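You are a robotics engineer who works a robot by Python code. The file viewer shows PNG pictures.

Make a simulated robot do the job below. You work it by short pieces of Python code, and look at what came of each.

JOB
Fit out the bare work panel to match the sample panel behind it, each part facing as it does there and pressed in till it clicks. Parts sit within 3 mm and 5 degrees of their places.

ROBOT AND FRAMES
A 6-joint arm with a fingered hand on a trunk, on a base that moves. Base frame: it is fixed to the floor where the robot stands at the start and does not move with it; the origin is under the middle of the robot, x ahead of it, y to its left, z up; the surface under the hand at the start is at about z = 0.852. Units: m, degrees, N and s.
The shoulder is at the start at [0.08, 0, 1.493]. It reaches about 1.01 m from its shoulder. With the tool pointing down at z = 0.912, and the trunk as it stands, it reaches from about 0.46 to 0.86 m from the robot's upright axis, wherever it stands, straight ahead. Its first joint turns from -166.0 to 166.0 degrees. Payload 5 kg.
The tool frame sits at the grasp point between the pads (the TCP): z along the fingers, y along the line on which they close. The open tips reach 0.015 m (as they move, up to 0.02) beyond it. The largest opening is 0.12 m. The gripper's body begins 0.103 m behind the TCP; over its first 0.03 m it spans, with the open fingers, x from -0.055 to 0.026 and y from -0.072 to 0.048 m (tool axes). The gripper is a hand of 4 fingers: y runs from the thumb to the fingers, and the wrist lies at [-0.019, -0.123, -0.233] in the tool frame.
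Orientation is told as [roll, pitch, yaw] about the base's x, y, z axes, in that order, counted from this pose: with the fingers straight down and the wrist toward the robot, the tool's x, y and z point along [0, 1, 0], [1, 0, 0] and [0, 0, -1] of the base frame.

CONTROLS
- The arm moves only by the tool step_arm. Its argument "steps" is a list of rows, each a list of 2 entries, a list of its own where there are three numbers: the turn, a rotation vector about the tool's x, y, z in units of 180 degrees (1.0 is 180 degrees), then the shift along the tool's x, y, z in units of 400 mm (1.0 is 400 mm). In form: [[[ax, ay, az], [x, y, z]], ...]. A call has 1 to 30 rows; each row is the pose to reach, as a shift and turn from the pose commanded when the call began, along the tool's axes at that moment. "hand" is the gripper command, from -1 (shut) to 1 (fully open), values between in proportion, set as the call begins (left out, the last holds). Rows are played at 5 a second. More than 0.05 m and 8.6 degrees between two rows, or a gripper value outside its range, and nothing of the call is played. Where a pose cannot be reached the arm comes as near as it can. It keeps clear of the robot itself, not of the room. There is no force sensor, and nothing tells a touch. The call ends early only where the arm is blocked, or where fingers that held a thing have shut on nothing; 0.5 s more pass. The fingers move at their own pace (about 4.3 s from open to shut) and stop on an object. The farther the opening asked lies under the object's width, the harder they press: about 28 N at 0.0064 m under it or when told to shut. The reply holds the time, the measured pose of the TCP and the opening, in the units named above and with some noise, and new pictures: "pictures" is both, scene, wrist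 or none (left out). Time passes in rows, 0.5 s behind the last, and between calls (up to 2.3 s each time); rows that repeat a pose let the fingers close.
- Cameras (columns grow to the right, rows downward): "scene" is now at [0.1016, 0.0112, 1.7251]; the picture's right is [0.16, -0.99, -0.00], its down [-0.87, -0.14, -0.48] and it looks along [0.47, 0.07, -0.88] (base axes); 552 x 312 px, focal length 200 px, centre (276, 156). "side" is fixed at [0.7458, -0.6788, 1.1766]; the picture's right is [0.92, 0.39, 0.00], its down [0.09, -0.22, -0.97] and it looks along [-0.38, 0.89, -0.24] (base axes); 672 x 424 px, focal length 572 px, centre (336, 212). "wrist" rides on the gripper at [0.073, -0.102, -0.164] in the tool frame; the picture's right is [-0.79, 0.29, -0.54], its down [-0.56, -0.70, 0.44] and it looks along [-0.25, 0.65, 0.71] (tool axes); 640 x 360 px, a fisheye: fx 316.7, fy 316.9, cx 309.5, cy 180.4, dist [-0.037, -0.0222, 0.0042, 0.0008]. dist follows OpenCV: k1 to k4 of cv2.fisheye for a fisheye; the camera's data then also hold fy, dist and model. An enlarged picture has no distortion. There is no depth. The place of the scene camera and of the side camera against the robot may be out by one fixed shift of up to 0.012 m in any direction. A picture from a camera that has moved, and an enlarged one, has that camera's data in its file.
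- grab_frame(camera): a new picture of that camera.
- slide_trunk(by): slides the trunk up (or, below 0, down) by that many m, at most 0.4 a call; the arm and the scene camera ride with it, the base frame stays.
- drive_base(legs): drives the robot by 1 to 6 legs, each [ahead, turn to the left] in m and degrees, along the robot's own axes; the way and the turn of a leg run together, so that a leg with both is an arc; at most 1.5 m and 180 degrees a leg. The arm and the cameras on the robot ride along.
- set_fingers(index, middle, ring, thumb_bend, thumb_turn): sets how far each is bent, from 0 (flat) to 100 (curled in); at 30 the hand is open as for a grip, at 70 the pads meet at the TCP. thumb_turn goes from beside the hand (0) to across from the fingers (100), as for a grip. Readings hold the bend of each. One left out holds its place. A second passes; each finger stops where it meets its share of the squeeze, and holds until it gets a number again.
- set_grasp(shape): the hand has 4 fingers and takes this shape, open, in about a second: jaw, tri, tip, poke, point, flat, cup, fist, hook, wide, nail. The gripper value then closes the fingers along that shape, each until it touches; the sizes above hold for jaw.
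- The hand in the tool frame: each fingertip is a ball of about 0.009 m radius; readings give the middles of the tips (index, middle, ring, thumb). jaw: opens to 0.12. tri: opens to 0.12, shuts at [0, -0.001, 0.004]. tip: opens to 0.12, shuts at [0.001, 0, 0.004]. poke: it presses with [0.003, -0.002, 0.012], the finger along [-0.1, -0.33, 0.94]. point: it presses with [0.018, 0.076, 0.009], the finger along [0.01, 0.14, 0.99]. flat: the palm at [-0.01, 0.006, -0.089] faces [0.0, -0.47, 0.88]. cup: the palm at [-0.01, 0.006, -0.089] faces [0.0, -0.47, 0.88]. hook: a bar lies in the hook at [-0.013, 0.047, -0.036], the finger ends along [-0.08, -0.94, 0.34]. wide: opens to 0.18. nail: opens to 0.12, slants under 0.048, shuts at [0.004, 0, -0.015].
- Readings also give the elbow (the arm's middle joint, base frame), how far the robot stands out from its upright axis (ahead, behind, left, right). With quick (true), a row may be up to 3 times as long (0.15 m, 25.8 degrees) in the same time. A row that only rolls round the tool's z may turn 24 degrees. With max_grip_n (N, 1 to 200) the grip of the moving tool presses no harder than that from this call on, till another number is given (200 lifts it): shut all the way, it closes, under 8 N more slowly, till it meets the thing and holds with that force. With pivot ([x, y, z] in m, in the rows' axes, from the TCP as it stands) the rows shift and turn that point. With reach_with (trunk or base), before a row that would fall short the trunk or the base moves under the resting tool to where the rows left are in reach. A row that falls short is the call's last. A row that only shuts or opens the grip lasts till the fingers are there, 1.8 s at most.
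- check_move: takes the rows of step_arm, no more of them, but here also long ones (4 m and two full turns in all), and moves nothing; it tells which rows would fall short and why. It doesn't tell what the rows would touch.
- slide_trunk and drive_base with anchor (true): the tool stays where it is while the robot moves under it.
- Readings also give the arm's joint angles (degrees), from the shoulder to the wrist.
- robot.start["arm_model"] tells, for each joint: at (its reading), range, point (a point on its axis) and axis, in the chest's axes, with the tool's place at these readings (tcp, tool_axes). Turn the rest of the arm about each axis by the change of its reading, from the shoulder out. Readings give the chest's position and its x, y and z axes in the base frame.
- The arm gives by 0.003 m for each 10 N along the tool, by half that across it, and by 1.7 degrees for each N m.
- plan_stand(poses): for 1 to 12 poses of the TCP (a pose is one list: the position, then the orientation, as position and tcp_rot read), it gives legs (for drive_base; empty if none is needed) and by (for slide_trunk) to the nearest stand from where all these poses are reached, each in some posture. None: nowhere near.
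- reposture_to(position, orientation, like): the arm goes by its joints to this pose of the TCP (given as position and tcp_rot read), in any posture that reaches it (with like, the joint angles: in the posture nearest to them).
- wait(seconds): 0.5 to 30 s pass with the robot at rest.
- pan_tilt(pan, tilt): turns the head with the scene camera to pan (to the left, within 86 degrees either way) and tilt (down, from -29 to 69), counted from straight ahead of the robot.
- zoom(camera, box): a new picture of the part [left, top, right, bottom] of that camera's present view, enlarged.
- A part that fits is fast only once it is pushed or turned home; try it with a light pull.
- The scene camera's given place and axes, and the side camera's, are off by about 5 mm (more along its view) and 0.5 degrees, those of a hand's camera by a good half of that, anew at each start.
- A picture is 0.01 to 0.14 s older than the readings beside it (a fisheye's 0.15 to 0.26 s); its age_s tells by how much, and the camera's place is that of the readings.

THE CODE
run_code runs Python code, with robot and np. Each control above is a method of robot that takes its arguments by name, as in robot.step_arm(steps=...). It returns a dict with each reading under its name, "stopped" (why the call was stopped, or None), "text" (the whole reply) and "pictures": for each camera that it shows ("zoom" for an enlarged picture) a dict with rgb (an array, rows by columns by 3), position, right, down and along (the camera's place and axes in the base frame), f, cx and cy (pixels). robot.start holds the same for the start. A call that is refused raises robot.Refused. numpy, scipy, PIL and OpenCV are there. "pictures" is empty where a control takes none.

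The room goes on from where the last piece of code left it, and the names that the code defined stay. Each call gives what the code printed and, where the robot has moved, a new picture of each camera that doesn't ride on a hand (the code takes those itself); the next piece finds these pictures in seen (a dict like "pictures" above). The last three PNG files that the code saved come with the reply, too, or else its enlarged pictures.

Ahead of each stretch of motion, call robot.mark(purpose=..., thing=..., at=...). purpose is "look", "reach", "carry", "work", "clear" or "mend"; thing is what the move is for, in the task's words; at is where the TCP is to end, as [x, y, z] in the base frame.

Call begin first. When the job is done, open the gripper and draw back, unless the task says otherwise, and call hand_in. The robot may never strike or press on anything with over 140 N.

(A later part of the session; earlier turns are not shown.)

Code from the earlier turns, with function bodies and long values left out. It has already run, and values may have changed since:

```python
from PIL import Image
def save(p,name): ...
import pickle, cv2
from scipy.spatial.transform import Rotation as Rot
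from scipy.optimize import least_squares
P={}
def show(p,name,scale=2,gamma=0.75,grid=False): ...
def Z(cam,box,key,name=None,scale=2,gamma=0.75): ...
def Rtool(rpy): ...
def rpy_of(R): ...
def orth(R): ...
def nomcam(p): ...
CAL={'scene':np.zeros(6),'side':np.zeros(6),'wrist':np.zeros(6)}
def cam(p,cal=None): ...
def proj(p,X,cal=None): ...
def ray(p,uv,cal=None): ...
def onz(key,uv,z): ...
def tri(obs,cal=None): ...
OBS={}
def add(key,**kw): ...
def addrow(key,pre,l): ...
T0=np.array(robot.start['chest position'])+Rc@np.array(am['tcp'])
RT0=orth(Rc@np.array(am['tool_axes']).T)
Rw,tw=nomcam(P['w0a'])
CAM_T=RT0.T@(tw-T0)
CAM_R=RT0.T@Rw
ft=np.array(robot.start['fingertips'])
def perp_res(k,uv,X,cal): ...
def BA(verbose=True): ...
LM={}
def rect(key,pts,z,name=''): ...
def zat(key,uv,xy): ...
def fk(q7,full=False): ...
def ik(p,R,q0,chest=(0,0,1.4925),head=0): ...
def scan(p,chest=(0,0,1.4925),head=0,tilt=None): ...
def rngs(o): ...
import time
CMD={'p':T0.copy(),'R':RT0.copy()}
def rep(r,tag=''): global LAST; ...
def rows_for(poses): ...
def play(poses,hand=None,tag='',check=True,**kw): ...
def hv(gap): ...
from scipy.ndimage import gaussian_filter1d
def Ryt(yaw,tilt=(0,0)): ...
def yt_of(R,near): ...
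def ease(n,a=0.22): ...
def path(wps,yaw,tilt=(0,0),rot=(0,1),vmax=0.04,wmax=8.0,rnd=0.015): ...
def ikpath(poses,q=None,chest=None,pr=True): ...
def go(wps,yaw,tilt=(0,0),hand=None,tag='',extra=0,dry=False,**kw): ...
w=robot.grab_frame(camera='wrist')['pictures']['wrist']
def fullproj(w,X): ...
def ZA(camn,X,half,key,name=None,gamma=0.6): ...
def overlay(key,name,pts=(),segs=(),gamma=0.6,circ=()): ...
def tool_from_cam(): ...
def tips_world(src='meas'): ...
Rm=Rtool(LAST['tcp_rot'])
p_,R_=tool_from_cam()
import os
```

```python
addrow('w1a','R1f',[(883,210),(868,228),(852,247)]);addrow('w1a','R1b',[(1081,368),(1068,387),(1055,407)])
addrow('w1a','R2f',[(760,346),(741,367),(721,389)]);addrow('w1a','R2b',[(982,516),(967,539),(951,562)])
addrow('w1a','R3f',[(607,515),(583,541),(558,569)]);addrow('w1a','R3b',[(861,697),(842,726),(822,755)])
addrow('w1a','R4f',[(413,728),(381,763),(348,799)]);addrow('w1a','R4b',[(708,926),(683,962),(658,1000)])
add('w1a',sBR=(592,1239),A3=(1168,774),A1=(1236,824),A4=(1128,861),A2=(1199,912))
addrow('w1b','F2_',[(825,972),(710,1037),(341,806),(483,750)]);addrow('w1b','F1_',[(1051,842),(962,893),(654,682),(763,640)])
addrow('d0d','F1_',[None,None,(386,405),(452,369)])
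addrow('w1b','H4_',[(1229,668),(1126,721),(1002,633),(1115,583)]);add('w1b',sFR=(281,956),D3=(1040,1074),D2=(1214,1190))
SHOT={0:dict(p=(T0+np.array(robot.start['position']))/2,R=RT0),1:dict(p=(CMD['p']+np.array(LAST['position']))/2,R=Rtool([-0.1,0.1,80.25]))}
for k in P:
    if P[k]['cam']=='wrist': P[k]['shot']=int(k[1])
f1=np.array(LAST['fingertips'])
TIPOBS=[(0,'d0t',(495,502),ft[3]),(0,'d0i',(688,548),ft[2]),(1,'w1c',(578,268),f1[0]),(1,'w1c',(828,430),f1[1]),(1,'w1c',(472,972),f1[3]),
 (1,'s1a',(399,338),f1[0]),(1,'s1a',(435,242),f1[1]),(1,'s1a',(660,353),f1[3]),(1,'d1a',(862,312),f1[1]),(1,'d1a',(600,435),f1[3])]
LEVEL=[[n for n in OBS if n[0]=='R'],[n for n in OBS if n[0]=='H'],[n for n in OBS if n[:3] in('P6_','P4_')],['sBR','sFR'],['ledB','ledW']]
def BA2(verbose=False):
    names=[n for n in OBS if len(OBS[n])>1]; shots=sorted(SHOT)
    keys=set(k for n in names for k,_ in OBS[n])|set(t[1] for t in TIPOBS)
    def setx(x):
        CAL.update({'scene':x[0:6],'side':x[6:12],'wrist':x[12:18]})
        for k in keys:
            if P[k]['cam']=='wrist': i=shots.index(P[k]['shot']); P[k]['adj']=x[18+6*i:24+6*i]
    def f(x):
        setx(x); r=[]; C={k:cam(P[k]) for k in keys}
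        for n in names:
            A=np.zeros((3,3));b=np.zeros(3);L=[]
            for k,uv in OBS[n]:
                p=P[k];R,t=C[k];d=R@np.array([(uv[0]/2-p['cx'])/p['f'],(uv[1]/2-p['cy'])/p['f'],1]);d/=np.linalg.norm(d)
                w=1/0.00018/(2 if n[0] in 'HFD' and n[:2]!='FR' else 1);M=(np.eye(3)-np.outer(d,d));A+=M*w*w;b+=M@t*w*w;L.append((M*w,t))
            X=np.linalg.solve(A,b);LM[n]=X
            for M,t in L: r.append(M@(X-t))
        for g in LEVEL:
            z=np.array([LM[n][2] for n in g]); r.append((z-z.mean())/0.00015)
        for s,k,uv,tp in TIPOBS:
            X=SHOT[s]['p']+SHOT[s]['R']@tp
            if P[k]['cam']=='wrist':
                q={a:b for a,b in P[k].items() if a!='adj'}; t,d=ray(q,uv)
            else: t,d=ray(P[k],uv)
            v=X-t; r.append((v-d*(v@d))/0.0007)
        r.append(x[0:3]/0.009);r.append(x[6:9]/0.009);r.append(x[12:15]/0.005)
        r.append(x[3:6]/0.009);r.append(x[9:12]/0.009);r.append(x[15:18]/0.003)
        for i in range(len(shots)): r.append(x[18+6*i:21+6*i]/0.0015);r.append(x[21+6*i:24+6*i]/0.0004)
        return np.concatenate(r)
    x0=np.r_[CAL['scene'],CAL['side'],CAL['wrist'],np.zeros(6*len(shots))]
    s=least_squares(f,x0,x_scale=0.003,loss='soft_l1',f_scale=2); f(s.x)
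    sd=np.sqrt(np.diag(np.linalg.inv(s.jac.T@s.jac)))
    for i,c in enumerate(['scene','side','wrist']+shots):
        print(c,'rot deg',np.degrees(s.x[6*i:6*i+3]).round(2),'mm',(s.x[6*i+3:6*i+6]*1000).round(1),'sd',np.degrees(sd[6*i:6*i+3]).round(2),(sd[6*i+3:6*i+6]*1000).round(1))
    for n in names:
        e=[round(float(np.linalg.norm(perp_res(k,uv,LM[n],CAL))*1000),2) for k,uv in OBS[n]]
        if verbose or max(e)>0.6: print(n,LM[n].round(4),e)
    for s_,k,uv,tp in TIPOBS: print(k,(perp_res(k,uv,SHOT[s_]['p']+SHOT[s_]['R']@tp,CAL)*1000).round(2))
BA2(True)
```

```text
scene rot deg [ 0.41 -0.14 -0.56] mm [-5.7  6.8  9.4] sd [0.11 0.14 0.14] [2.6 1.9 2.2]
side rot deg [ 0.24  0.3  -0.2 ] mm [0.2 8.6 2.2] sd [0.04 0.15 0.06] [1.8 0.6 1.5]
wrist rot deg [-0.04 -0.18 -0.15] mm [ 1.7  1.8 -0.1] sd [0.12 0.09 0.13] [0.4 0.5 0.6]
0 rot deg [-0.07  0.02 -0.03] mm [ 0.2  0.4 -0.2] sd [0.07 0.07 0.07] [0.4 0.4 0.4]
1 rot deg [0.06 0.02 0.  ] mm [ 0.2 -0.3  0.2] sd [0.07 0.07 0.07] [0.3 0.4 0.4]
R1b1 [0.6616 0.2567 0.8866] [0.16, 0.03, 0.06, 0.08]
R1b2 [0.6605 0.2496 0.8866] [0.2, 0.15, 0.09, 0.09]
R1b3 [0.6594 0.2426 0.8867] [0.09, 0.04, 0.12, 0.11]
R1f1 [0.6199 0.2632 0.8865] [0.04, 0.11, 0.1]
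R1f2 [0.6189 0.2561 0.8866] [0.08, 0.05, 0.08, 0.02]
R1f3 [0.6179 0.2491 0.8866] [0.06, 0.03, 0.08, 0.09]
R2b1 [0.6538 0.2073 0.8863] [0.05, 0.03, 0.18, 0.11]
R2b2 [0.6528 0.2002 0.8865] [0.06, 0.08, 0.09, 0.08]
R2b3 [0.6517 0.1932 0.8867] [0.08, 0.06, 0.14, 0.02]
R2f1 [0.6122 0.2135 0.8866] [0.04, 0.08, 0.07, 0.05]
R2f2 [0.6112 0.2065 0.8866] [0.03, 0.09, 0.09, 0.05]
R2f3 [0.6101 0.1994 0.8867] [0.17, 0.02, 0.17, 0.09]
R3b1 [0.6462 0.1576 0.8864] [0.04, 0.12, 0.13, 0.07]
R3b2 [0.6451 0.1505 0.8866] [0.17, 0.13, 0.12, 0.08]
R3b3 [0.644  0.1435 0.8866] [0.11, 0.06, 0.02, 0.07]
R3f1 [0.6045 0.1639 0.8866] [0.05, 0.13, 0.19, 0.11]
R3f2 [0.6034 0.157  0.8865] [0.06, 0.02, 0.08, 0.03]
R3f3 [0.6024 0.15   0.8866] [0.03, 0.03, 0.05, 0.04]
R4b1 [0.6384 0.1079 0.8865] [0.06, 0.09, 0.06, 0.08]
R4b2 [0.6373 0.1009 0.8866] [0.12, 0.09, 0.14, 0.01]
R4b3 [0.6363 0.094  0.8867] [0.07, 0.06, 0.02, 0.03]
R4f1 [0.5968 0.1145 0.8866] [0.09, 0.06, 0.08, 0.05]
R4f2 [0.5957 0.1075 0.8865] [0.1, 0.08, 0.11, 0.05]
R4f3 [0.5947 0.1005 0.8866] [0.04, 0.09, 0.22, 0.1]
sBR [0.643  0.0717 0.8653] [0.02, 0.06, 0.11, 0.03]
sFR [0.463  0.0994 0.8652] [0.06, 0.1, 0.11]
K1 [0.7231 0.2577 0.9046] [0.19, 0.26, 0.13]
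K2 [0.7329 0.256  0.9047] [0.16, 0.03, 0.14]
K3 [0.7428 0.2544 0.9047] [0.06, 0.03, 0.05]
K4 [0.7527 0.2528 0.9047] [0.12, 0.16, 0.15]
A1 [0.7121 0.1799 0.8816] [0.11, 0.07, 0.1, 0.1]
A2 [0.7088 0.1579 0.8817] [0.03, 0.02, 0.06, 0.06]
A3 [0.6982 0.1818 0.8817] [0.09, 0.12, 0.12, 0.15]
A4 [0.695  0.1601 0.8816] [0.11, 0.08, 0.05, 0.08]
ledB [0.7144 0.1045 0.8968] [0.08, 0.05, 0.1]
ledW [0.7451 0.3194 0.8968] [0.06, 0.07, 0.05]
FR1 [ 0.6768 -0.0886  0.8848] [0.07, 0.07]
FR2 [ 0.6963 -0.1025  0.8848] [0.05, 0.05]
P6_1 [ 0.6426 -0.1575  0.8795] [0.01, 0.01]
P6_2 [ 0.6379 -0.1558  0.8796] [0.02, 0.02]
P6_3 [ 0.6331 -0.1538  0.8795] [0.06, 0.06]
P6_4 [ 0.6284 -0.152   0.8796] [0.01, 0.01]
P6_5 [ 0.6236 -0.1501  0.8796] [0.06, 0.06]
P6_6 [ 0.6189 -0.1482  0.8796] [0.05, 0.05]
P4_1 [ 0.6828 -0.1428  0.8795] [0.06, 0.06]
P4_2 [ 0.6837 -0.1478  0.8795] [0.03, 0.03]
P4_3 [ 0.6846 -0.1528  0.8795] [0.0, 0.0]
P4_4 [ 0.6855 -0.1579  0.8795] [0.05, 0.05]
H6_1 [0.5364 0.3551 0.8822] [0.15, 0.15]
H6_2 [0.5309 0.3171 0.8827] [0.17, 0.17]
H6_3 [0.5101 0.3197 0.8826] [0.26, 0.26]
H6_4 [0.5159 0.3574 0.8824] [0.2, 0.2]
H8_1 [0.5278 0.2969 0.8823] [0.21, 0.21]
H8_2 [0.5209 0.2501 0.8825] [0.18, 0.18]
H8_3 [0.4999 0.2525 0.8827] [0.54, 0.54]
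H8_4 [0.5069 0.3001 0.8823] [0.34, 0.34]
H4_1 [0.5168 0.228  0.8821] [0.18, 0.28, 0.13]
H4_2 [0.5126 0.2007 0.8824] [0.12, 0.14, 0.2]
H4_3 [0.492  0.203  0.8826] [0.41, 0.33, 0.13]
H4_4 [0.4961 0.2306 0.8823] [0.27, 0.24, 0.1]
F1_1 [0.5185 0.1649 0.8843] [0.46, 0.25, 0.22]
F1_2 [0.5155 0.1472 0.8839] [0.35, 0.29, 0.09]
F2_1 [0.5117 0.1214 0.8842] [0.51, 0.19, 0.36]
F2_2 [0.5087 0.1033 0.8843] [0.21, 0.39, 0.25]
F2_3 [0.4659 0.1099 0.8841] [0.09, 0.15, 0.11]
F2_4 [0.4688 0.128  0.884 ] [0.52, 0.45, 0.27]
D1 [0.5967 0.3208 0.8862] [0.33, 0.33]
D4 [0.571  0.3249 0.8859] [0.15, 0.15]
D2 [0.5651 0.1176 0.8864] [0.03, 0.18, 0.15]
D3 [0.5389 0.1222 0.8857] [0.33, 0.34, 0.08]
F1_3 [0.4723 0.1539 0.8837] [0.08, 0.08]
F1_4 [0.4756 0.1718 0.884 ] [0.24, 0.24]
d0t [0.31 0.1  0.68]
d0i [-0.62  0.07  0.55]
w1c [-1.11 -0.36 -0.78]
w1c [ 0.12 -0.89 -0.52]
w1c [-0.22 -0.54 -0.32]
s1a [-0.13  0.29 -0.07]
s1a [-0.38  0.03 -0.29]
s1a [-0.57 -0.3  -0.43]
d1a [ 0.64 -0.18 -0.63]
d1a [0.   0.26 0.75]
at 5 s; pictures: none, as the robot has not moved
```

```python
rect('w1b',[(749,949),(663,988),(424,840),(529,796)],0.8841,'F2hole');rect('w1b',[(825,972),(710,1037),(341,806),(483,750)],0.8841,'F2')
rect('w1a',[(663,873),(586,978),(400,856),(484,755)],0.8859,'R4hole');rect('w1a',[(765,922),(675,1058),(276,801),(396,675)],0.8859,'R4')
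rect('w1b',[(1206,660),(1132,691),(1032,641),(1122,599)],0.8824,'H4hole')
rect('w1a',[(1200,205),(1145,281),(960,128),(1019,56)],0.8862,'Khole');rect('w1a',[(1236,215),(1169,315),(914,107),(1000,15)],0.8862,'Ksock')
for a,b,c in zip([(1236,215),(1169,315),(914,107),(1000,15)],[(478,168),(361,391),(162,331),(279,115)],[(1087,86),(1015,154),(645,98),(733,34)]): print(tri([('w1a',a),('s0a',b),('d0e',c)]).round(4))
for a,b,c in zip([(765,922),(675,1058),(276,801),(396,675)],[(710,336),(633,548),(509,515),(593,305)],[(652,481),(590,535),(202,463),(277,412)]): print(tri([('w1a',a),('s0b',b),('d0e',c)]).round(4))

from scipy.ndimage import map_coordinates, gaussian_filter
# a model: list of boxes [Lu,Lv,z0,z1,r] in mm
MOD={'relay':[[28,21.5,11,43,0.8],[28.4,21.9,8,11,0.3],[22,17,0,8,0.1]],
 'fuse':[[31,14,8,31.5,1.0],[26,10,0,8,0.1]],
 'P4':[[16,22,8,26,0.8],[12.5,20,0,8,0.1]],'P6':[[16,32.3,8,26,0.8],[12.5,30.3,0,8,0.1]],'P8':[[16,42.5,8,26,0.8],[12.5,40.5,0,8,0.1]],
 'K7':[[54,44,8,50,1.0],[46,36,0,8,0.1]],'aux':[[34,27,7,28,1.0],[20,16,0,7,0.1]],'cover':[[27,205,7,14,0.8],[22,200,0,7,0.1]],
 'sR':[[54,25,-17,0,0.4]],'sF':[[43.5,18.5,-15,0,0.4]],'sH4':[[21,28,-13,0,0.4]],'sH6':[[21,38.3,-13,0,0.4]],'sH8':[[21,48,-13,0,0.4]],'sK':[[59,46,-17,0,0.4]],'sD':[[26.5,205.5,-24,0,0.4]]}
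def Rz(a): return Rot.from_euler('z',a,degrees=True).as_matrix()
PY=-8.88
OB={}
def setob(n,m,p,yaw): OB[n]=dict(m=m,p=np.array(p,float),R=Rz(yaw))
for i in range(1,5): c=np.mean([LM['R%d%s%d'%(i,s,j)] for s in 'bf' for j in(1,2,3)],0); setob('R%d'%i,'sR',[c[0],c[1],0.8859],PY)
for n,m in [('F1','sF'),('F2','sF'),('H4','sH4'),('H6','sH6'),('H8','sH8')]: setob(n,m,np.mean([LM[n+'_%d'%j] for j in(1,2,3,4)],0),PY)
setob('D','sD',np.mean([LM['D%d'%j] for j in(1,2,3,4)],0),PY); setob('KS','sK',[0.651,0.324,0.886],PY)
def hit(o,t,X,eps=0.0004):
    """is the line of sight from t to X cut by a box of o"""
    tl=o['R'].T@(t-o['p']); Xl=(X-o['p'])@o['R']; d=Xl-tl; out=np.zeros(len(X),bool)
    for b in MOD[o['m']]:
        e=eps+b[4]*0.0003
        lo=np.array([-b[0]/2,-b[1]/2,b[2]])/1000+e;hi=np.array([b[0]/2,b[1]/2,b[3]])/1000-e
        with np.errstate(all='ignore'): a1=(lo-tl)/d;a2=(hi-tl)/d
        tn=np.minimum(a1,a2).max(1);tf=np.maximum(a1,a2).min(1); out|=(tn<tf)&(tn<1)
    return out
def caps_hit(caps,t,X):
    out=np.zeros(len(X),bool); d=X-t; D=np.linalg.norm(d,axis=1); d=d/D[:,None]
    for c,r in caps:
        s=d@(c-t); out|=(np.linalg.norm(c-t-d*s[:,None],axis=1)<r)&(s<D+0.002)
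    return out
def edge_local(b,ax,s1,s2,fr):
    o=[i for i in range(3) if i!=ax]; h=np.array([b[0]/2,b[1]/2,(b[3]-b[2])/2])-b[4]; c=np.array([0,0,(b[2]+b[3])/2])
    X=np.tile(c,(len(fr),1)).astype(float);X[:,o[0]]+=s1*h[o[0]];X[:,o[1]]+=s2*h[o[1]];X[:,ax]+=np.array(fr)*h[ax]
    return X/1000
def edges(n,key,caps=(),step=2.0,others=True):
    o=OB[n];R,t=cam(P[key]);tl=o['R'].T@(t-o['p']);E=[]
    for bi,b in enumerate(MOD[o['m']]):
        for ax in range(3):
            oo=[i for i in range(3) if i!=ax]; L=[b[0],b[1],b[3]-b[2]][ax]; k=min(30,max(1,int(L/step)-1)); fr=(np.arange(k)+1)/(k+1)*2-1
            for s1 in(-1,1):
                for s2 in(-1,1):
                    Xl=edge_local(b,ax,s1,s2,fr); v=tl-Xl[0]; v1=v[oo[0]]*s1>0;v2=v[oo[1]]*s2>0
                    if not(v1 or v2): continue
                    nb=np.zeros(3);nb[oo[0]]=s1;nb[oo[1]]=s2;nb/=2**.5; e=np.eye(3)[ax]
                    sil=v1!=v2
                    if sil: nn=np.cross(e,v);nn/=np.linalg.norm(nn);nn*=np.sign(nn@nb)
                    else: nn=nb
                    Xw=o['p']+(Xl+nn*b[4]/1000)@o['R'].T
                    ok=~hit(o,t,Xw,0.0002)&~caps_hit(caps,t,Xw)
                    if others:
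                        for m,o2 in OB.items():
                            if m!=n and np.linalg.norm(o2['p']-o['p'])<0.25: ok&=~hit(o2,t,Xw,0.0001)
                    if ok.any(): E.append(dict(n=n,key=key,bi=bi,ax=ax,s1=s1,s2=s2,fr=fr[ok],nn=nn,sil=sil))
    return E
def eworld(e):
    o=OB[e['n']];b=MOD[o['m']][e['bi']]
    return o['p']+(edge_local(b,e['ax'],e['s1'],e['s2'],e['fr'])+e['nn']*b[4]/1000)@o['R'].T
def search(e,win):
    p=P[e['key']]
    if '_g' not in p: p['_g']=gaussian_filter((np.array(p['rgb'])/255.)**0.7*255,(0.7,0.7,0))
    X=eworld(e);dv=OB[e['n']]['R'][:,e['ax']];uv=proj(p,X)/2;tv=proj(p,X+dv*0.001)/2-uv
    R,t=cam(p);nw=np.cross(dv,X[0]-t);nw/=np.linalg.norm(nw)
    nrm=np.c_[-tv[:,1],tv[:,0]];nrm/=np.linalg.norm(nrm,axis=1)[:,None]
    ppm=abs(((proj(p,X+nw*0.001)/2-uv)*nrm).sum(1)).mean()
    Wp=max(2.0,win*ppm);s=np.arange(-Wp-1,Wp+1.01,0.25);al=np.linspace(-1,1,7)
    G=uv[:,None,None,:]+nrm[:,None,None,:]*s[None,:,None,None]+tv[:,None,None,:]*al[None,None,:,None]-0.5
    pr=np.stack([map_coordinates(p['_g'][...,c],[G[...,1],G[...,0]],order=1,mode='nearest').mean(2) for c in range(3)],-1)
    g=np.linalg.norm(pr[:,8:]-pr[:,:-8],axis=-1)/2;s=s[4:-4]
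    gw=g*np.exp(-0.5*(s/(Wp*0.8))**2);i=gw.argmax(1)
    for _ in range(12):
        i2=np.clip(i[:,None]+[-1,0,1],0,len(s)-1);i=i2[np.arange(len(i)),g[np.arange(len(i))[:,None],i2].argmax(1)]
    gm=g[np.arange(len(i)),i];H,W=p['rgb'].shape[:2]
    ok=(gm>1.8)&(i>0)&(i<len(s)-1)&(uv[:,0]>3)&(uv[:,0]<W-3)&(uv[:,1]>3)&(uv[:,1]<H-3)
    e.update(tgt=uv+nrm*s[i][:,None],nrm=nrm,ppm=ppm,w=ok*np.minimum(1,gm/6)*(1 if e['sil'] else 0.35))
def fit(free,keys,fixed=(),dims=(),adj=(),caps=(),wins=(2,1.2,0.7,0.5),prior=(0.004,4),pr=True):
    """free: {name: 'xyzw' or 'xyzabw'}; dims: [(model,box,index)]; adj: groups of picture keys with a free camera"""
    base={n:(OB[n]['p'].copy(),OB[n]['R'].copy()) for n in free}; d0=[MOD[m][b][i] for m,b,i in dims]
    idx=[(n,'xyzabw'.index(c)) for n in free for c in free[n]]
    def setx(x):
        for n in free:
            v=np.zeros(6)
            for j,(m,i) in enumerate(idx):
                if m==n:v[i]=x[j]
            OB[n]['p']=base[n][0]+v[:3]/1000;OB[n]['R']=Rot.from_rotvec(np.radians(v[3:])).as_matrix()@base[n][1]
        for j,(m,b,i) in enumerate(dims): MOD[m][b][i]=d0[j]+x[len(idx)+j]
        for j,g in enumerate(adj):
            for k in g: P[k]['adj']=x[len(idx)+len(dims)+6*j:][:6]/1000
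    sig=np.array([prior[0]*1000 if i<3 else prior[1] for _,i in idx]+[2]*len(dims)+[1.7,1.7,1.7,0.6,0.6,0.6]*len(adj))
    x=np.zeros(len(sig)); setx(x)
    for win in wins:
        E=[e for k in keys for n in list(free)+list(fixed) for e in edges(n,k,caps)]
        for e in E: search(e,win)
        E=[e for e in E if e['w'].any()]
        def f(x):
            setx(x)
            return np.concatenate([((proj(P[e['key']],eworld(e))/2-e['tgt'])*e['nrm']).sum(1)/e['ppm']*e['w']/(win*0.3) for e in E]+[x/sig*0.5])
        s=least_squares(f,x,loss='cauchy',max_nfev=15,x_scale=1.0,diff_step=None);x=s.x;r=f(x)
    global FE;FE=E
    sd=np.sqrt(np.diag(np.linalg.pinv(s.jac.T@s.jac)))
    if pr:
        ww=np.concatenate([e['w'] for e in E]);rr=r[:len(ww)][ww>0]/ww[ww>0]*win*0.3
        for n in free: print(n,OB[n]['p'].round(4),Rot.from_matrix(OB[n]['R']).as_euler('xyz',degrees=True).round(1),'sd',np.array([sd[j] for j,(m,i) in enumerate(idx) if m==n]).round(2))
        print('  pts',len(rr),'med res mm %.2f'%np.median(abs(rr)),[(d,round(MOD[d[0]][d[1]][d[2]],2)) for d in dims],'adj',x[len(idx)+len(dims):].round(1))
def view(keys,names,fn='a.png',caps=(),X=None,half=0.03,size=520,gamma=0.6):
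    ims=[]
    for key in keys:
        p=P[key];X0=OB[names[0]]['p']+[0,0,0.01] if X is None else np.array(X)
        c=proj(p,X0)[0]/2; h=np.abs(proj(p,X0+np.r_[np.eye(3),-np.eye(3)]*half)/2-c).max(); k=size/(2*h)
        a=((np.array(p['rgb'])/255.)**gamma*255).astype(np.uint8)
        M=np.array([[k,0,k*(0.5-c[0]+h)-0.5],[0,k,k*(0.5-c[1]+h)-0.5]]);im=cv2.warpAffine(a,M,(size,size),flags=cv2.INTER_CUBIC)
        for j,n in enumerate(names):
            for e in edges(n,key,caps):
                for uv in (proj(p,eworld(e))/2-c+h)*k-0.5:
                    if abs(uv).max()<2000: cv2.circle(im,(int(uv[0]*16),int(uv[1]*16)),14,(0,255,255) if j==0 else (255,0,255),-1,cv2.LINE_AA,4)
        ims.append(im)
    im=np.hstack(ims)
    if fn: Image.fromarray(im).save(fn)
    return im
t0=time.time()
fit({'F1':'xyz','F2':'xyz'},['s0d','d0d','w1b'],dims=[('sF',0,0),('sF',0,1),('sF',0,2)])
fit({'H4':'xyz','H8':'xyz','H6':'xyz'},['s0c','d0d','w1b'],dims=[(m,0,i) for m in('sH4','sH6','sH8') for i in(0,1,2)])
fit({'R1':'xyz','R2':'xyz','R3':'xyz','R4':'xyz','KS':'xyz'},['s0a','s0b','d0e','w1a'],dims=[(m,0,i) for m in('sR','sK') for i in(0,1,2)])
fit({'D':'xyzw'},['s0a','s0c','s0d','d0d','d0e','w1a','w1b','w0a'],dims=[('sD',0,i) for i in(0,1,2)])
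print(time.time()-t0)
view(['s0d','d0d','w1b'],['F2','F1'],'a.png');view(['s0a','d0e','w1a'],['KS','R1'],'b.png',half=0.045)
```

```text
F2hole c [0.4886 0.1157 0.8841] Lu 28.5 Lv 13.2 yaw -9.5 -10.6
F2 c [0.4887 0.1159 0.8841] Lu 43.3 Lv 18.5 yaw -8.4 -9.0
R4hole c [0.6166 0.1047 0.8859] Lu 25.5 Lv 19.8 yaw -8.8 -8.9
R4 c [0.6166 0.1046 0.8859] Lu 53.6 Lv 25.4 yaw -8.8 -9.2
H4hole c [0.5043 0.2169 0.8824] Lu 14.8 Lv 20.4 yaw 1.6 -10.0
Khole c [0.6497 0.3138 0.8862] Lu 43.8 Lv 35.2 yaw -8.1 -8.7
Ksock c [0.6495 0.3152 0.8862] Lu 59.0 Lv 46.4 yaw -8.5 -9.0
[0.6767 0.2896 0.8998]
[0.6641 0.314  0.8657]
[0.6186 0.3382 0.8733]
[0.6354 0.3125 0.9074]
[0.6427 0.0943 0.8948]
[0.63   0.1017 0.8668]
[0.5884 0.1127 0.879 ]
[0.6047 0.1025 0.9079]
F1 [0.4955 0.1594 0.8843] [ 0.   0.  -8.9] sd [0.04 0.05 0.05]
F2 [0.4888 0.1158 0.8843] [ 0.   0.  -8.9] sd [0.03 0.03 0.04]
  pts 581 med res mm 0.11 [(('sF', 0, 0), np.float64(44.02)), (('sF', 0, 1), np.float64(18.86)), (('sF', 0, 2), np.float64(-14.5))] adj []
H4 [0.5043 0.2158 0.8823] [ 0.   0.  -8.9] sd [0.03 0.04 0.05]
H8 [0.5136 0.2752 0.8822] [ 0.   0.  -8.9] sd [0.04 0.05 0.05]
H6 [0.5232 0.3375 0.8823] [ 0.   0.  -8.9] sd [0.05 0.05 0.06]
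  pts 638 med res mm 0.12 [(('sH4', 0, 0), np.float64(21.91)), (('sH4', 0, 1), np.float64(27.23)), (('sH4', 0, 2), np.float64(-12.44)), (('sH6', 0, 0), np.float64(22.41)), (('sH6', 0, 1), np.float64(37.67)), (('sH6', 0, 2), np.float64(-12.27)), (('sH8', 0, 0), np.float64(22.14)), (('sH8', 0, 1), np.float64(47.64)), (('sH8', 0, 2), np.float64(-12.3))] adj []
R1 [0.6398 0.2527 0.8864] [ 0.   0.  -8.9] sd [0.02 0.03 0.04]
R2 [0.6321 0.2031 0.8864] [ 0.   0.  -8.9] sd [0.02 0.02 0.04]
R3 [0.6244 0.1536 0.8864] [ 0.   0.  -8.9] sd [0.02 0.02 0.04]
R4 [0.6167 0.1041 0.8863] [ 0.   0.  -8.9] sd [0.02 0.03 0.04]
KS [0.6509 0.3243 0.8859] [ 0.   0.  -8.9] sd [0.03 0.09 0.07]
  pts 1798 med res mm 0.10 [(('sR', 0, 0), np.float64(53.98)), (('sR', 0, 1), np.float64(25.97)), (('sR', 0, 2), np.float64(-16.28)), (('sK', 0, 0), np.float64(60.33)), (('sK', 0, 1), np.float64(50.97)), (('sK', 0, 2), np.float64(-15.59))] adj []
D [0.5679 0.2213 0.8863] [ 0.   0.  -8.8] sd [0.02 0.03 0.03 0.01]
  pts 601 med res mm 0.09 [(('sD', 0, 0), np.float64(26.91)), (('sD', 0, 1), np.float64(206.35)), (('sD', 0, 2), np.float64(-23.96))] adj []
11.772100925445557
at 5 s; pictures: a.png, b.png
```

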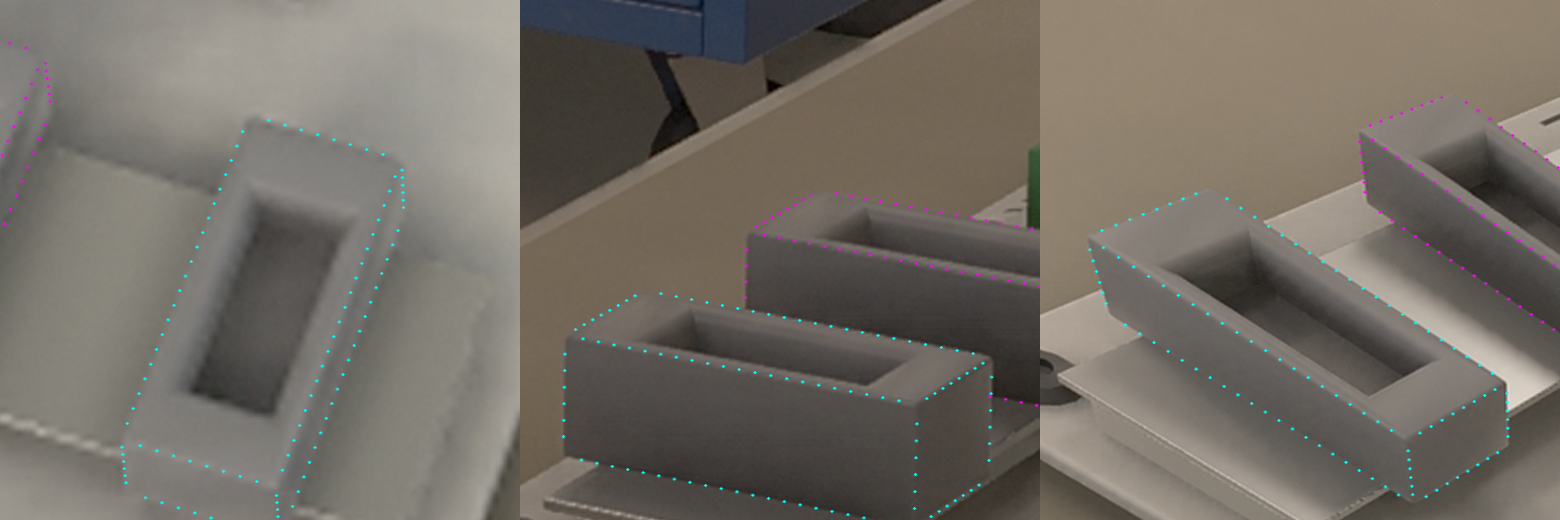

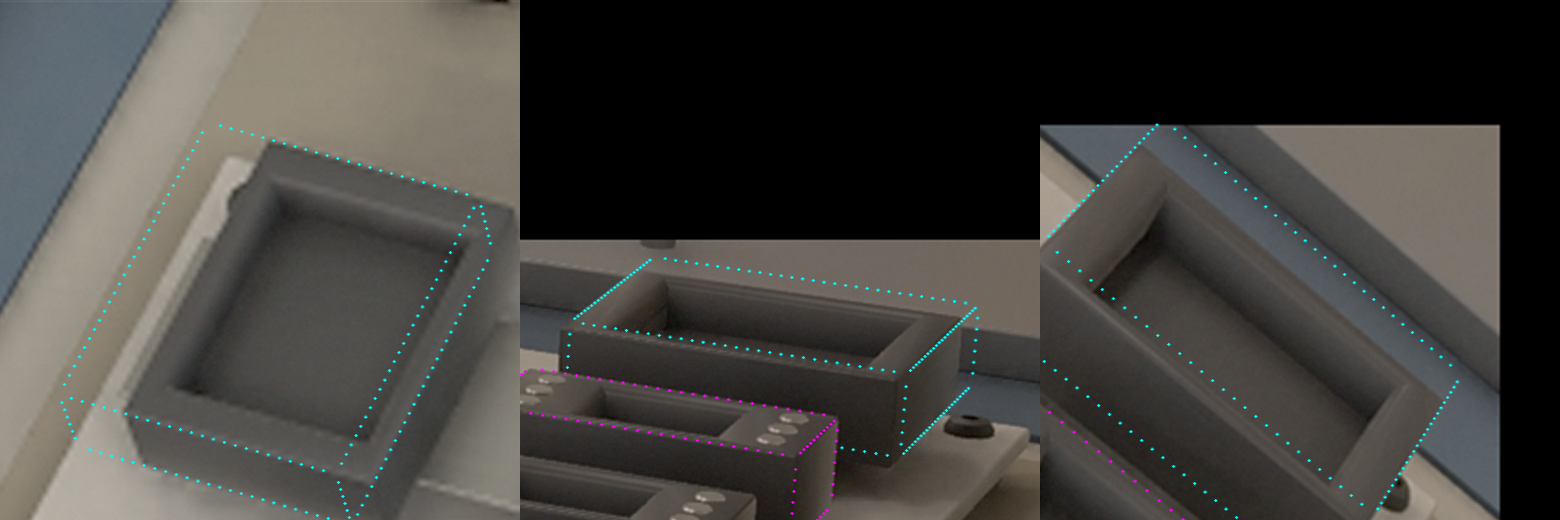

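```python
MOD['sK']=[[60,48,-16,0,0.4]];setob('KS','sK',[0.6495,0.3152,0.8863],PY)
fit({'KS':'xyz'},['s0a','d0e','w1a'],dims=[('sK',0,i) for i in(0,1,2)])
ZT=0.8532
def init(n,m,key,pts,h,dy=0):
    X=np.array([onz(key,p,ZT+h/1000) for p in pts]);c=X.mean(0);u=(X[0]+X[1]-X[2]-X[3]);v=(X[0]+X[3]-X[1]-X[2]);u=u+np.array([v[1],-v[0],0])
    setob(n,m,[c[0],c[1],ZT],np.degrees(np.arctan2(u[1],u[0]))+dy)
init('blue','relay','s0f',[(582,264),(653,320),(560,389),(488,333)],43)
init('white','relay','s0e',[(433,213),(528,222),(499,322),(403,311)],43)
init('orange','relay','d0a',[(803,103),(880,56),(1053,83),(982,133)],43)
init('yellow','relay','d0a',[(218,413),(391,387),(459,469),(279,498)],43)
init('K7','K7','s0e',[(675,408),(752,259),(985,316),(912,473)],50.5)
init('aux','aux','s0f',[(181,323),(135,419),(288,460),(330,362)][::-1],28)
init('fK','fuse','s0f',[(811,424),(874,441),(829,554),(764,537)],31)
init('fR','fuse','w0b',[(843,371),(877,444),(706,546),(670,467)],31)
init('P6','P6','w0b',[(981,879),(827,1058),(767,979),(925,809)],26)
init('P4','P4','w0b',[(982,567),(1092,594),(1069,691),(956,665)],26)
init('P8','P8','s0e',[(271,225),(98,175),(128,125),(300,173)],26)
init('cover','cover','d0f',[(1266,583),(1212,649),(38,353),(117,301)],14,90)
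dd=lambda m,l:[(m,b,i) for b,i in l]
fit({'fK':'xyzw','fR':'xyzw'},['s0f','d0c','d0b','w0a','w0b','w1c','d1a','s1a'],dims=dd('fuse',[(0,0),(0,1),(0,3),(1,0),(1,1),(1,2)]))
fit({'blue':'xyzw','white':'xyzw'},['s0f','s0e','d0c','w0a','w0c'],dims=dd('relay',[(0,0),(0,1),(0,3),(1,0),(1,1),(2,0),(2,1),(2,2)]))
fit({'P6':'xyzw','P4':'xyzw'},['d0b','w0b'],dims=dd('P6',[(0,0),(0,1),(0,3),(1,0),(1,1),(1,2)])+dd('P4',[(0,0),(0,1),(0,3),(1,0),(1,1),(1,2)]))
fit({'P8':'xyzw'},['s0e','d0c','w0c'],dims=dd('P8',[(0,0),(0,1),(0,3),(1,0)]))
fit({'K7':'xyzw'},['s0e','d0c','w0a'],dims=dd('K7',[(0,0),(0,1),(0,3),(1,0),(1,1)]))
fit({'aux':'xyzw'},['s0f','d0e','w0a','w1a'],dims=dd('aux',[(0,0),(0,1),(0,3),(1,0),(1,1)]))
fit({'cover':'xyzw'},['s0g','s0h','d0f','w0a','w0b'],dims=dd('cover',[(0,0),(0,1),(0,3),(1,0),(1,1)]))
Image.fromarray(np.vstack([view(['d0c','s1a','w1c','w0a'],['fK'],None,half=0.025,size=400),np.hstack([view(['d0b','w0b'],['fR'],None,half=0.025,size=400),view(['d0b','w0b'],['P6'],None,half=0.025,size=400)]),np.hstack([view(['d0c','s0e'],['K7','aux'],None,half=0.05,size=400),view(['d0c','s0f'],['blue','aux'],None,half=0.04,size=400)])])).save('a.png')
```

```text
KS [0.6495 0.3151 0.8863] [ 0.   0.  -8.9] sd [0.02 0.04 0.03]
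  pts 456 med res mm 0.09 [(('sK', 0, 0), np.float64(60.1)), (('sK', 0, 1), np.float64(46.03)), (('sK', 0, 2), np.float64(-16.17))] adj []
fK [0.6972 0.0421 0.8522] [  0.    0.  -10.4] sd [0.02 0.02 0.1  0.13]
fR [ 0.6866 -0.0953  0.8526] [  0.    0.  -35.5] sd [0.04 0.04 0.09 0.15]
  pts 700 med res mm 0.14 [(('fuse', 0, 0), np.float64(31.83)), (('fuse', 0, 1), np.float64(14.91)), (('fuse', 0, 3), np.float64(31.56)), (('fuse', 1, 0), np.float64(25.84)), (('fuse', 1, 1), np.float64(11.75)), (('fuse', 1, 2), np.float64(0.92))] adj []
blue [0.7212 0.0993 0.8521] [  0.    0.  -36.5] sd [0.03 0.02 0.07 0.14]
white [0.7536 0.3195 0.8522] [0.  0.  0.4] sd [0.03 0.04 0.07 0.12]
  pts 936 med res mm 0.17 [(('relay', 0, 0), np.float64(27.86)), (('relay', 0, 1), np.float64(21.87)), (('relay', 0, 3), np.float64(44.01)), (('relay', 1, 0), np.float64(27.2)), (('relay', 1, 1), np.float64(17.15)), (('relay', 2, 0), np.float64(22.83)), (('relay', 2, 1), np.float64(17.38)), (('relay', 2, 2), np.float64(1.17))] adj []
P6 [ 0.6322 -0.1502  0.8523] [   0.     0.  -111.9] sd [0.03 0.03 0.06 0.15]
P4 [ 0.6807 -0.1505  0.8521] [ 0.   0.  10.8] sd [0.04 0.08 0.15 0.24]
  pts 348 med res mm 0.07 [(('P6', 0, 0), np.float64(15.27)), (('P6', 0, 1), np.float64(32.81)), (('P6', 0, 3), np.float64(26.87)), (('P6', 1, 0), np.float64(11.96)), (('P6', 1, 1), np.float64(31.08)), (('P6', 1, 2), np.float64(1.34)), (('P4', 0, 0), np.float64(15.92)), (('P4', 0, 1), np.float64(21.15)), (('P4', 0, 3), np.float64(27.34)), (('P4', 1, 0), np.float64(12.0)), (('P4', 1, 1), np.float64(18.79)), (('P4', 1, 2), np.float64(-0.0))] adj []
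P8 [0.783  0.3922 0.8528] [  0.    0.  169.6] sd [0.03 0.04 0.08 0.1 ]
  pts 386 med res mm 0.22 [(('P8', 0, 0), np.float64(16.12)), (('P8', 0, 1), np.float64(42.69)), (('P8', 0, 3), np.float64(26.46)), (('P8', 1, 0), np.float64(12.12))] adj []
K7 [0.7345 0.2339 0.8515] [ 0.   0.  80.9] sd [0.02 0.03 0.1  0.06]
  pts 548 med res mm 0.14 [(('K7', 0, 0), np.float64(52.48)), (('K7', 0, 1), np.float64(44.9)), (('K7', 0, 3), np.float64(52.81)), (('K7', 1, 0), np.float64(42.63)), (('K7', 1, 1), np.float64(33.74))] adj []
aux [0.7035 0.1698 0.8526] [  0.    0.  -98.4] sd [0.02 0.03 0.07 0.1 ]
  pts 415 med res mm 0.12 [(('aux', 0, 0), np.float64(34.14)), (('aux', 0, 1), np.float64(27.93)), (('aux', 0, 3), np.float64(28.82)), (('aux', 1, 0), np.float64(20.36)), (('aux', 1, 1), np.float64(18.14))] adj []
cover [ 0.5874 -0.0032  0.8518] [ 0.   0.  79.2] sd [0.04 0.02 0.05 0.02]
  pts 432 med res mm 0.10 [(('cover', 0, 0), np.float64(26.91)), (('cover', 0, 1), np.float64(205.74)), (('cover', 0, 3), np.float64(15.22)), (('cover', 1, 0), np.float64(16.88)), (('cover', 1, 1), np.float64(198.91))] adj []
at 5 s; pictures: a.png
```

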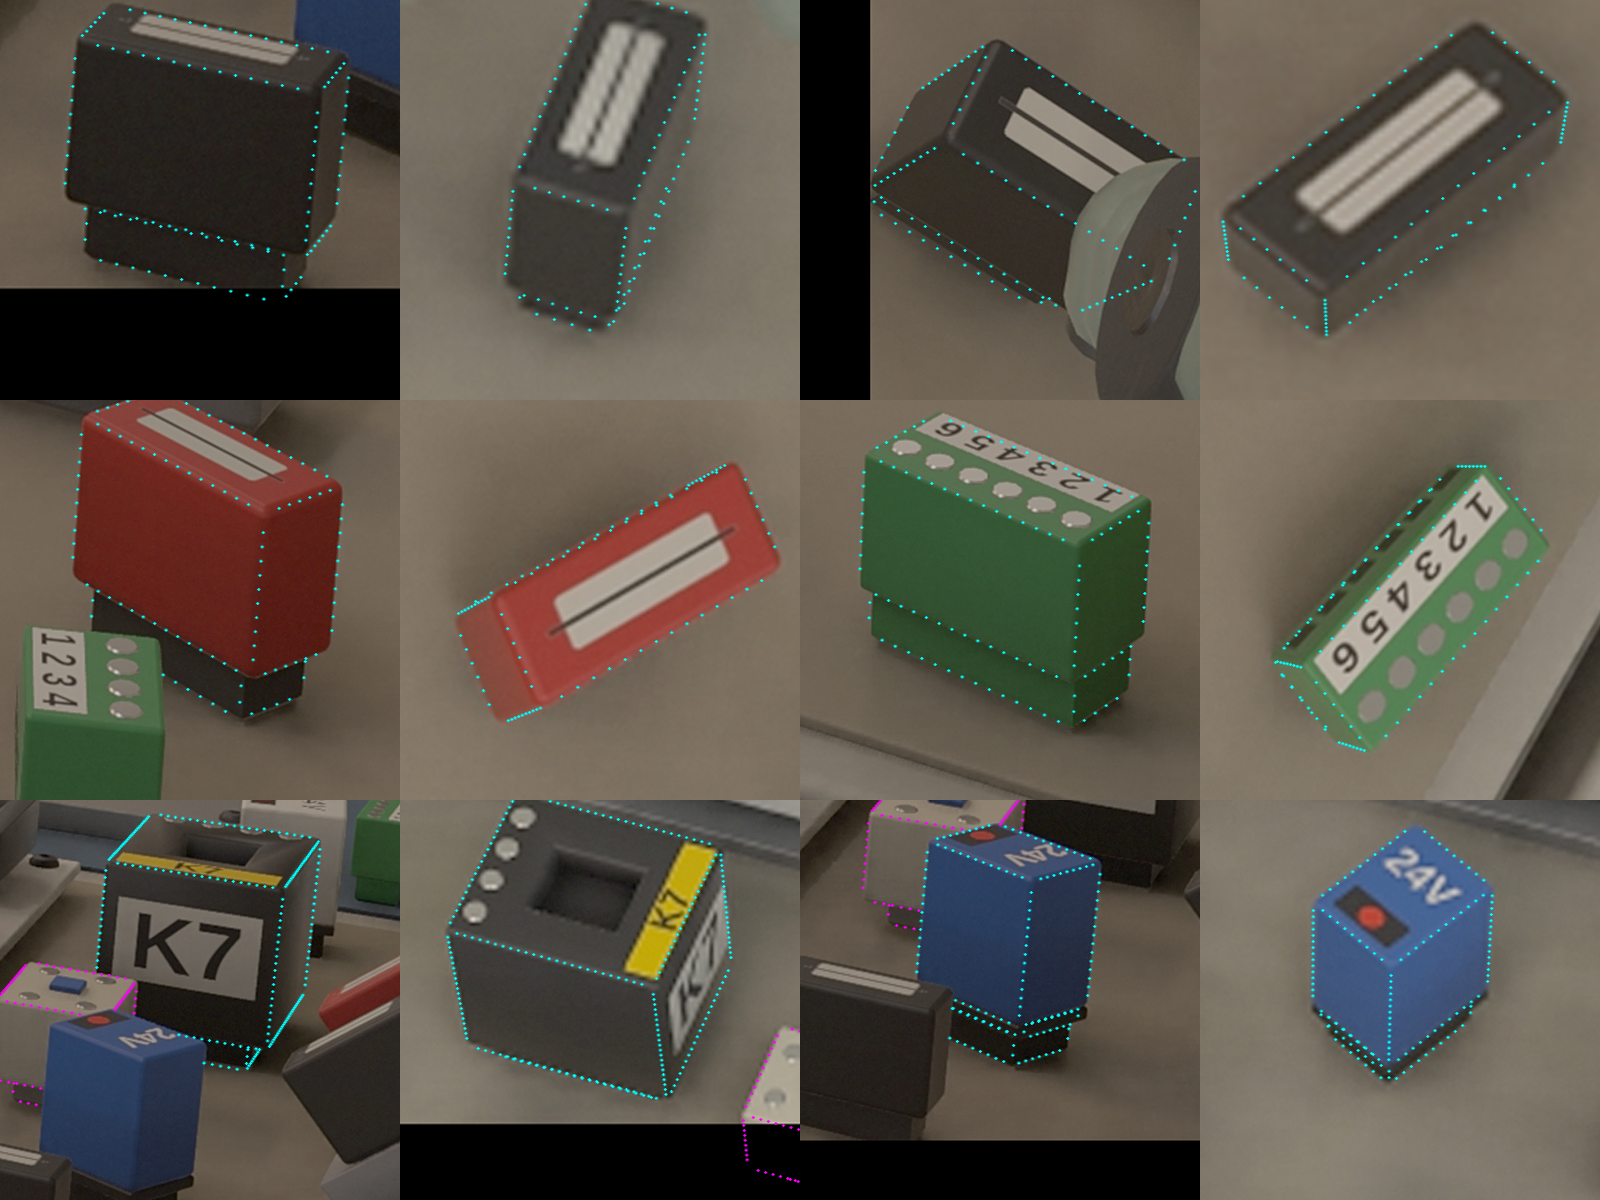

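```python
_edges=edges
def edges(n,key,caps=(),step=2.0,others=True):
    m=MOD[OB[n]['m']]
    E=[e for e in _edges(n,key,caps,step,others) if not(len(m)>1 and e['bi']==len(m)-1 and e['ax']!=2 and e['s2']==1)]
    return E
def search(e,win):
    p=P[e['key']]
    if '_g' not in p: p['_g']=gaussian_filter((np.array(p['rgb'])/255.)**0.7*255,(0.7,0.7,0))
    X=eworld(e);dv=OB[e['n']]['R'][:,e['ax']];uv=proj(p,X)/2;tv=proj(p,X+dv*0.001)/2-uv
    R,t=cam(p);nw=np.cross(dv,X[0]-t);nw/=np.linalg.norm(nw)
    nrm=np.c_[-tv[:,1],tv[:,0]];nrm/=np.linalg.norm(nrm,axis=1)[:,None]
    ppm=abs(((proj(p,X+nw*0.001)/2-uv)*nrm).sum(1)).mean()
    Wp=max(2.0,win*ppm);s=np.arange(-Wp-1,Wp+1.01,0.25);al=np.linspace(-1,1,7)
    G=uv[:,None,None,:]+nrm[:,None,None,:]*s[None,:,None,None]+tv[:,None,None,:]*al[None,None,:,None]-0.5
    pr=np.stack([map_coordinates(p['_g'][...,c],[G[...,1],G[...,0]],order=1,mode='nearest').mean(2) for c in range(3)],-1)
    g=np.linalg.norm(pr[:,8:]-pr[:,:-8],axis=-1)/2;s=s[4:-4]
    gw=g*np.exp(-0.5*(s/(Wp*0.8))**2);i=gw.argmax(1)
    for _ in range(12):
        i2=np.clip(i[:,None]+[-1,0,1],0,len(s)-1);i=i2[np.arange(len(i)),g[np.arange(len(i))[:,None],i2].argmax(1)]
    gm=g[np.arange(len(i)),i];H,W=p['rgb'].shape[:2]
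    ok=(gm>1.8)&(i>0)&(i<len(s)-1)&(uv[:,0]>3)&(uv[:,0]<W-3)&(uv[:,1]>3)&(uv[:,1]<H-3)
    o=OB[e['n']];dm=Wp/ppm*1.5/1000;far=lambda Y:t+(Y-t)*1.5
    if not e['sil']:   # an inner edge counts only where the outline is not near
        ok&=hit(o,t,far(X+nw*dm),0)&hit(o,t,far(X-nw*dm),0)
    e.update(tgt=uv+nrm*s[i][:,None],nrm=nrm,ppm=ppm,w=ok*np.minimum(1,gm/6)*(1 if e['sil'] else 0.4))
MOD.update({'relay':[[28,21.5,11,44,1.0],[28.4,21.9,8,11,0.3],[23,17.5,0.5,8,0.3]],
 'fuse':[[32,14.3,8,32,1.2],[26,11,0.5,8,0.3]],
 'P4':[[16,22.3,8,26.8,0.8],[12,19.3,0.5,8,0.3]],'P6':[[16,32.5,8,26.8,0.8],[12,29.5,0.5,8,0.3]],'P8':[[16,42.6,8,26.8,0.8],[12,39.6,0.5,8,0.3]],
 'K7':[[54,44,8,52,1.2],[42,33,0.5,8,0.3]],'aux':[[34,28,7,28.5,1.0],[20,18,0.5,7,0.3]],'cover':[[27,206,8,15,0.8],[21,200,0.5,8,0.3]]})
W2=(1.0,0.7,0.5,0.4)
for n in ['fK','fR','blue','white','P6','P4','P8','K7','aux','cover']: OB[n]['p'][2]=0.8523
fit({'fK':'xyzw','fR':'xyzw'},['s0f','d0c','d0b','w0a','w0b','d1a','s1a'],dims=dd('fuse',[(0,0),(0,1),(0,3),(1,0),(1,1),(1,2)]),wins=W2)
fit({'blue':'xyzw','white':'xyzw'},['s0f','s0e','d0c','w0a','w0c'],dims=dd('relay',[(0,0),(0,1),(0,3),(2,0),(2,1),(2,2)]),wins=W2)
OB['P6']['p'][1]+=0.0005;OB['P4']['p'][1]-=0.0008
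fit({'P6':'xyzw','P4':'xyzw'},['d0b','w0b'],dims=dd('P6',[(0,0),(0,1),(0,3),(1,0),(1,1),(1,2)])+dd('P4',[(0,0),(0,1),(0,3),(1,0)]),wins=W2)
fit({'P8':'xyzw'},['s0e','d0c'],dims=dd('P8',[(0,0),(0,1),(0,3),(1,0)]),wins=W2)
OB['K7']['p'][1]-=0.001
fit({'K7':'xyzw'},['s0e','d0c','w0a'],dims=dd('K7',[(0,0),(0,1),(0,3),(1,0),(1,1)]),wins=W2)
fit({'aux':'xyzw'},['s0f','d0e','w0a','w1a'],dims=dd('aux',[(0,0),(0,1),(0,3),(1,0),(1,1)]),wins=W2)
fit({'cover':'xyzw'},['s0g','s0h','d0f','w0a','w0b'],dims=dd('cover',[(0,0),(0,1),(0,3),(1,0),(1,1)]),wins=W2)
Image.fromarray(np.vstack([np.hstack([view(['d0b','w0b'],['P4'],None,half=0.025,size=400),view(['d0b','w0b'],['P6'],None,half=0.025,size=400)]),np.hstack([view(['d0c','s0e'],['K7','aux'],None,half=0.05,size=400),view(['d0f'],['cover'],None,half=0.03,size=400,X=[0.5,0.01,0.86]),view(['d0c'],['P8'],None,half=0.03,size=400)])])).save('a.png')
```

```text
fK [0.6972 0.0421 0.8517] [  0.    0.  -10.5] sd [0.02 0.02 0.07 0.11]
fR [ 0.6866 -0.0953  0.8524] [  0.    0.  -35.4] sd [0.03 0.03 0.05 0.16]
  pts 569 med res mm 0.10 [(('fuse', 0, 0), np.float64(31.9)), (('fuse', 0, 1), np.float64(14.94)), (('fuse', 0, 3), np.float64(31.94)), (('fuse', 1, 0), np.float64(25.84)), (('fuse', 1, 1), np.float64(12.04)), (('fuse', 1, 2), np.float64(1.31))] adj []
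blue [0.7212 0.0993 0.8522] [  0.    0.  -36.6] sd [0.02 0.02 0.04 0.12]
white [0.7536 0.3194 0.8522] [0.  0.  0.3] sd [0.02 0.03 0.05 0.1 ]
  pts 901 med res mm 0.17 [(('relay', 0, 0), np.float64(27.92)), (('relay', 0, 1), np.float64(22.0)), (('relay', 0, 3), np.float64(44.02)), (('relay', 2, 0), np.float64(23.06)), (('relay', 2, 1), np.float64(17.49)), (('relay', 2, 2), np.float64(1.08))] adj []
P6 [ 0.6322 -0.1502  0.8523] [   0.     0.  -111.9] sd [0.03 0.03 0.05 0.13]
P4 [ 0.6807 -0.1511  0.852 ] [ 0.   0.  10.3] sd [0.03 0.05 0.08 0.19]
  pts 331 med res mm 0.07 [(('P6', 0, 0), np.float64(15.27)), (('P6', 0, 1), np.float64(32.79)), (('P6', 0, 3), np.float64(26.81)), (('P6', 1, 0), np.float64(12.02)), (('P6', 1, 1), np.float64(31.17)), (('P6', 1, 2), np.float64(1.27)), (('P4', 0, 0), np.float64(15.96)), (('P4', 0, 1), np.float64(22.54)), (('P4', 0, 3), np.float64(27.17)), (('P4', 1, 0), np.float64(11.53))] adj []
P8 [0.7831 0.3922 0.8524] [  0.    0.  169.6] sd [0.03 0.05 0.08 0.1 ]
  pts 254 med res mm 0.16 [(('P8', 0, 0), np.float64(16.1)), (('P8', 0, 1), np.float64(42.79)), (('P8', 0, 3), np.float64(27.05)), (('P8', 1, 0), np.float64(11.78))] adj []
K7 [0.7345 0.2338 0.8513] [ 0.   0.  80.9] sd [0.02 0.03 0.07 0.05]
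  pts 524 med res mm 0.13 [(('K7', 0, 0), np.float64(52.59)), (('K7', 0, 1), np.float64(44.87)), (('K7', 0, 3), np.float64(53.16)), (('K7', 1, 0), np.float64(42.98)), (('K7', 1, 1), np.float64(32.22))] adj []
aux [0.7035 0.1698 0.8525] [  0.    0.  -98.4] sd [0.02 0.03 0.07 0.08]
  pts 397 med res mm 0.12 [(('aux', 0, 0), np.float64(34.12)), (('aux', 0, 1), np.float64(27.93)), (('aux', 0, 3), np.float64(28.86)), (('aux', 1, 0), np.float64(20.02)), (('aux', 1, 1), np.float64(18.84))] adj []
cover [ 0.5873 -0.0031  0.8508] [ 0.   0.  79.2] sd [0.03 0.02 0.04 0.02]
  pts 357 med res mm 0.09 [(('cover', 0, 0), np.float64(26.86)), (('cover', 0, 1), np.float64(205.69)), (('cover', 0, 3), np.float64(16.26)), (('cover', 1, 0), np.float64(15.18)), (('cover', 1, 1), np.float64(198.58))] adj []
at 5 s; pictures: a.png
```

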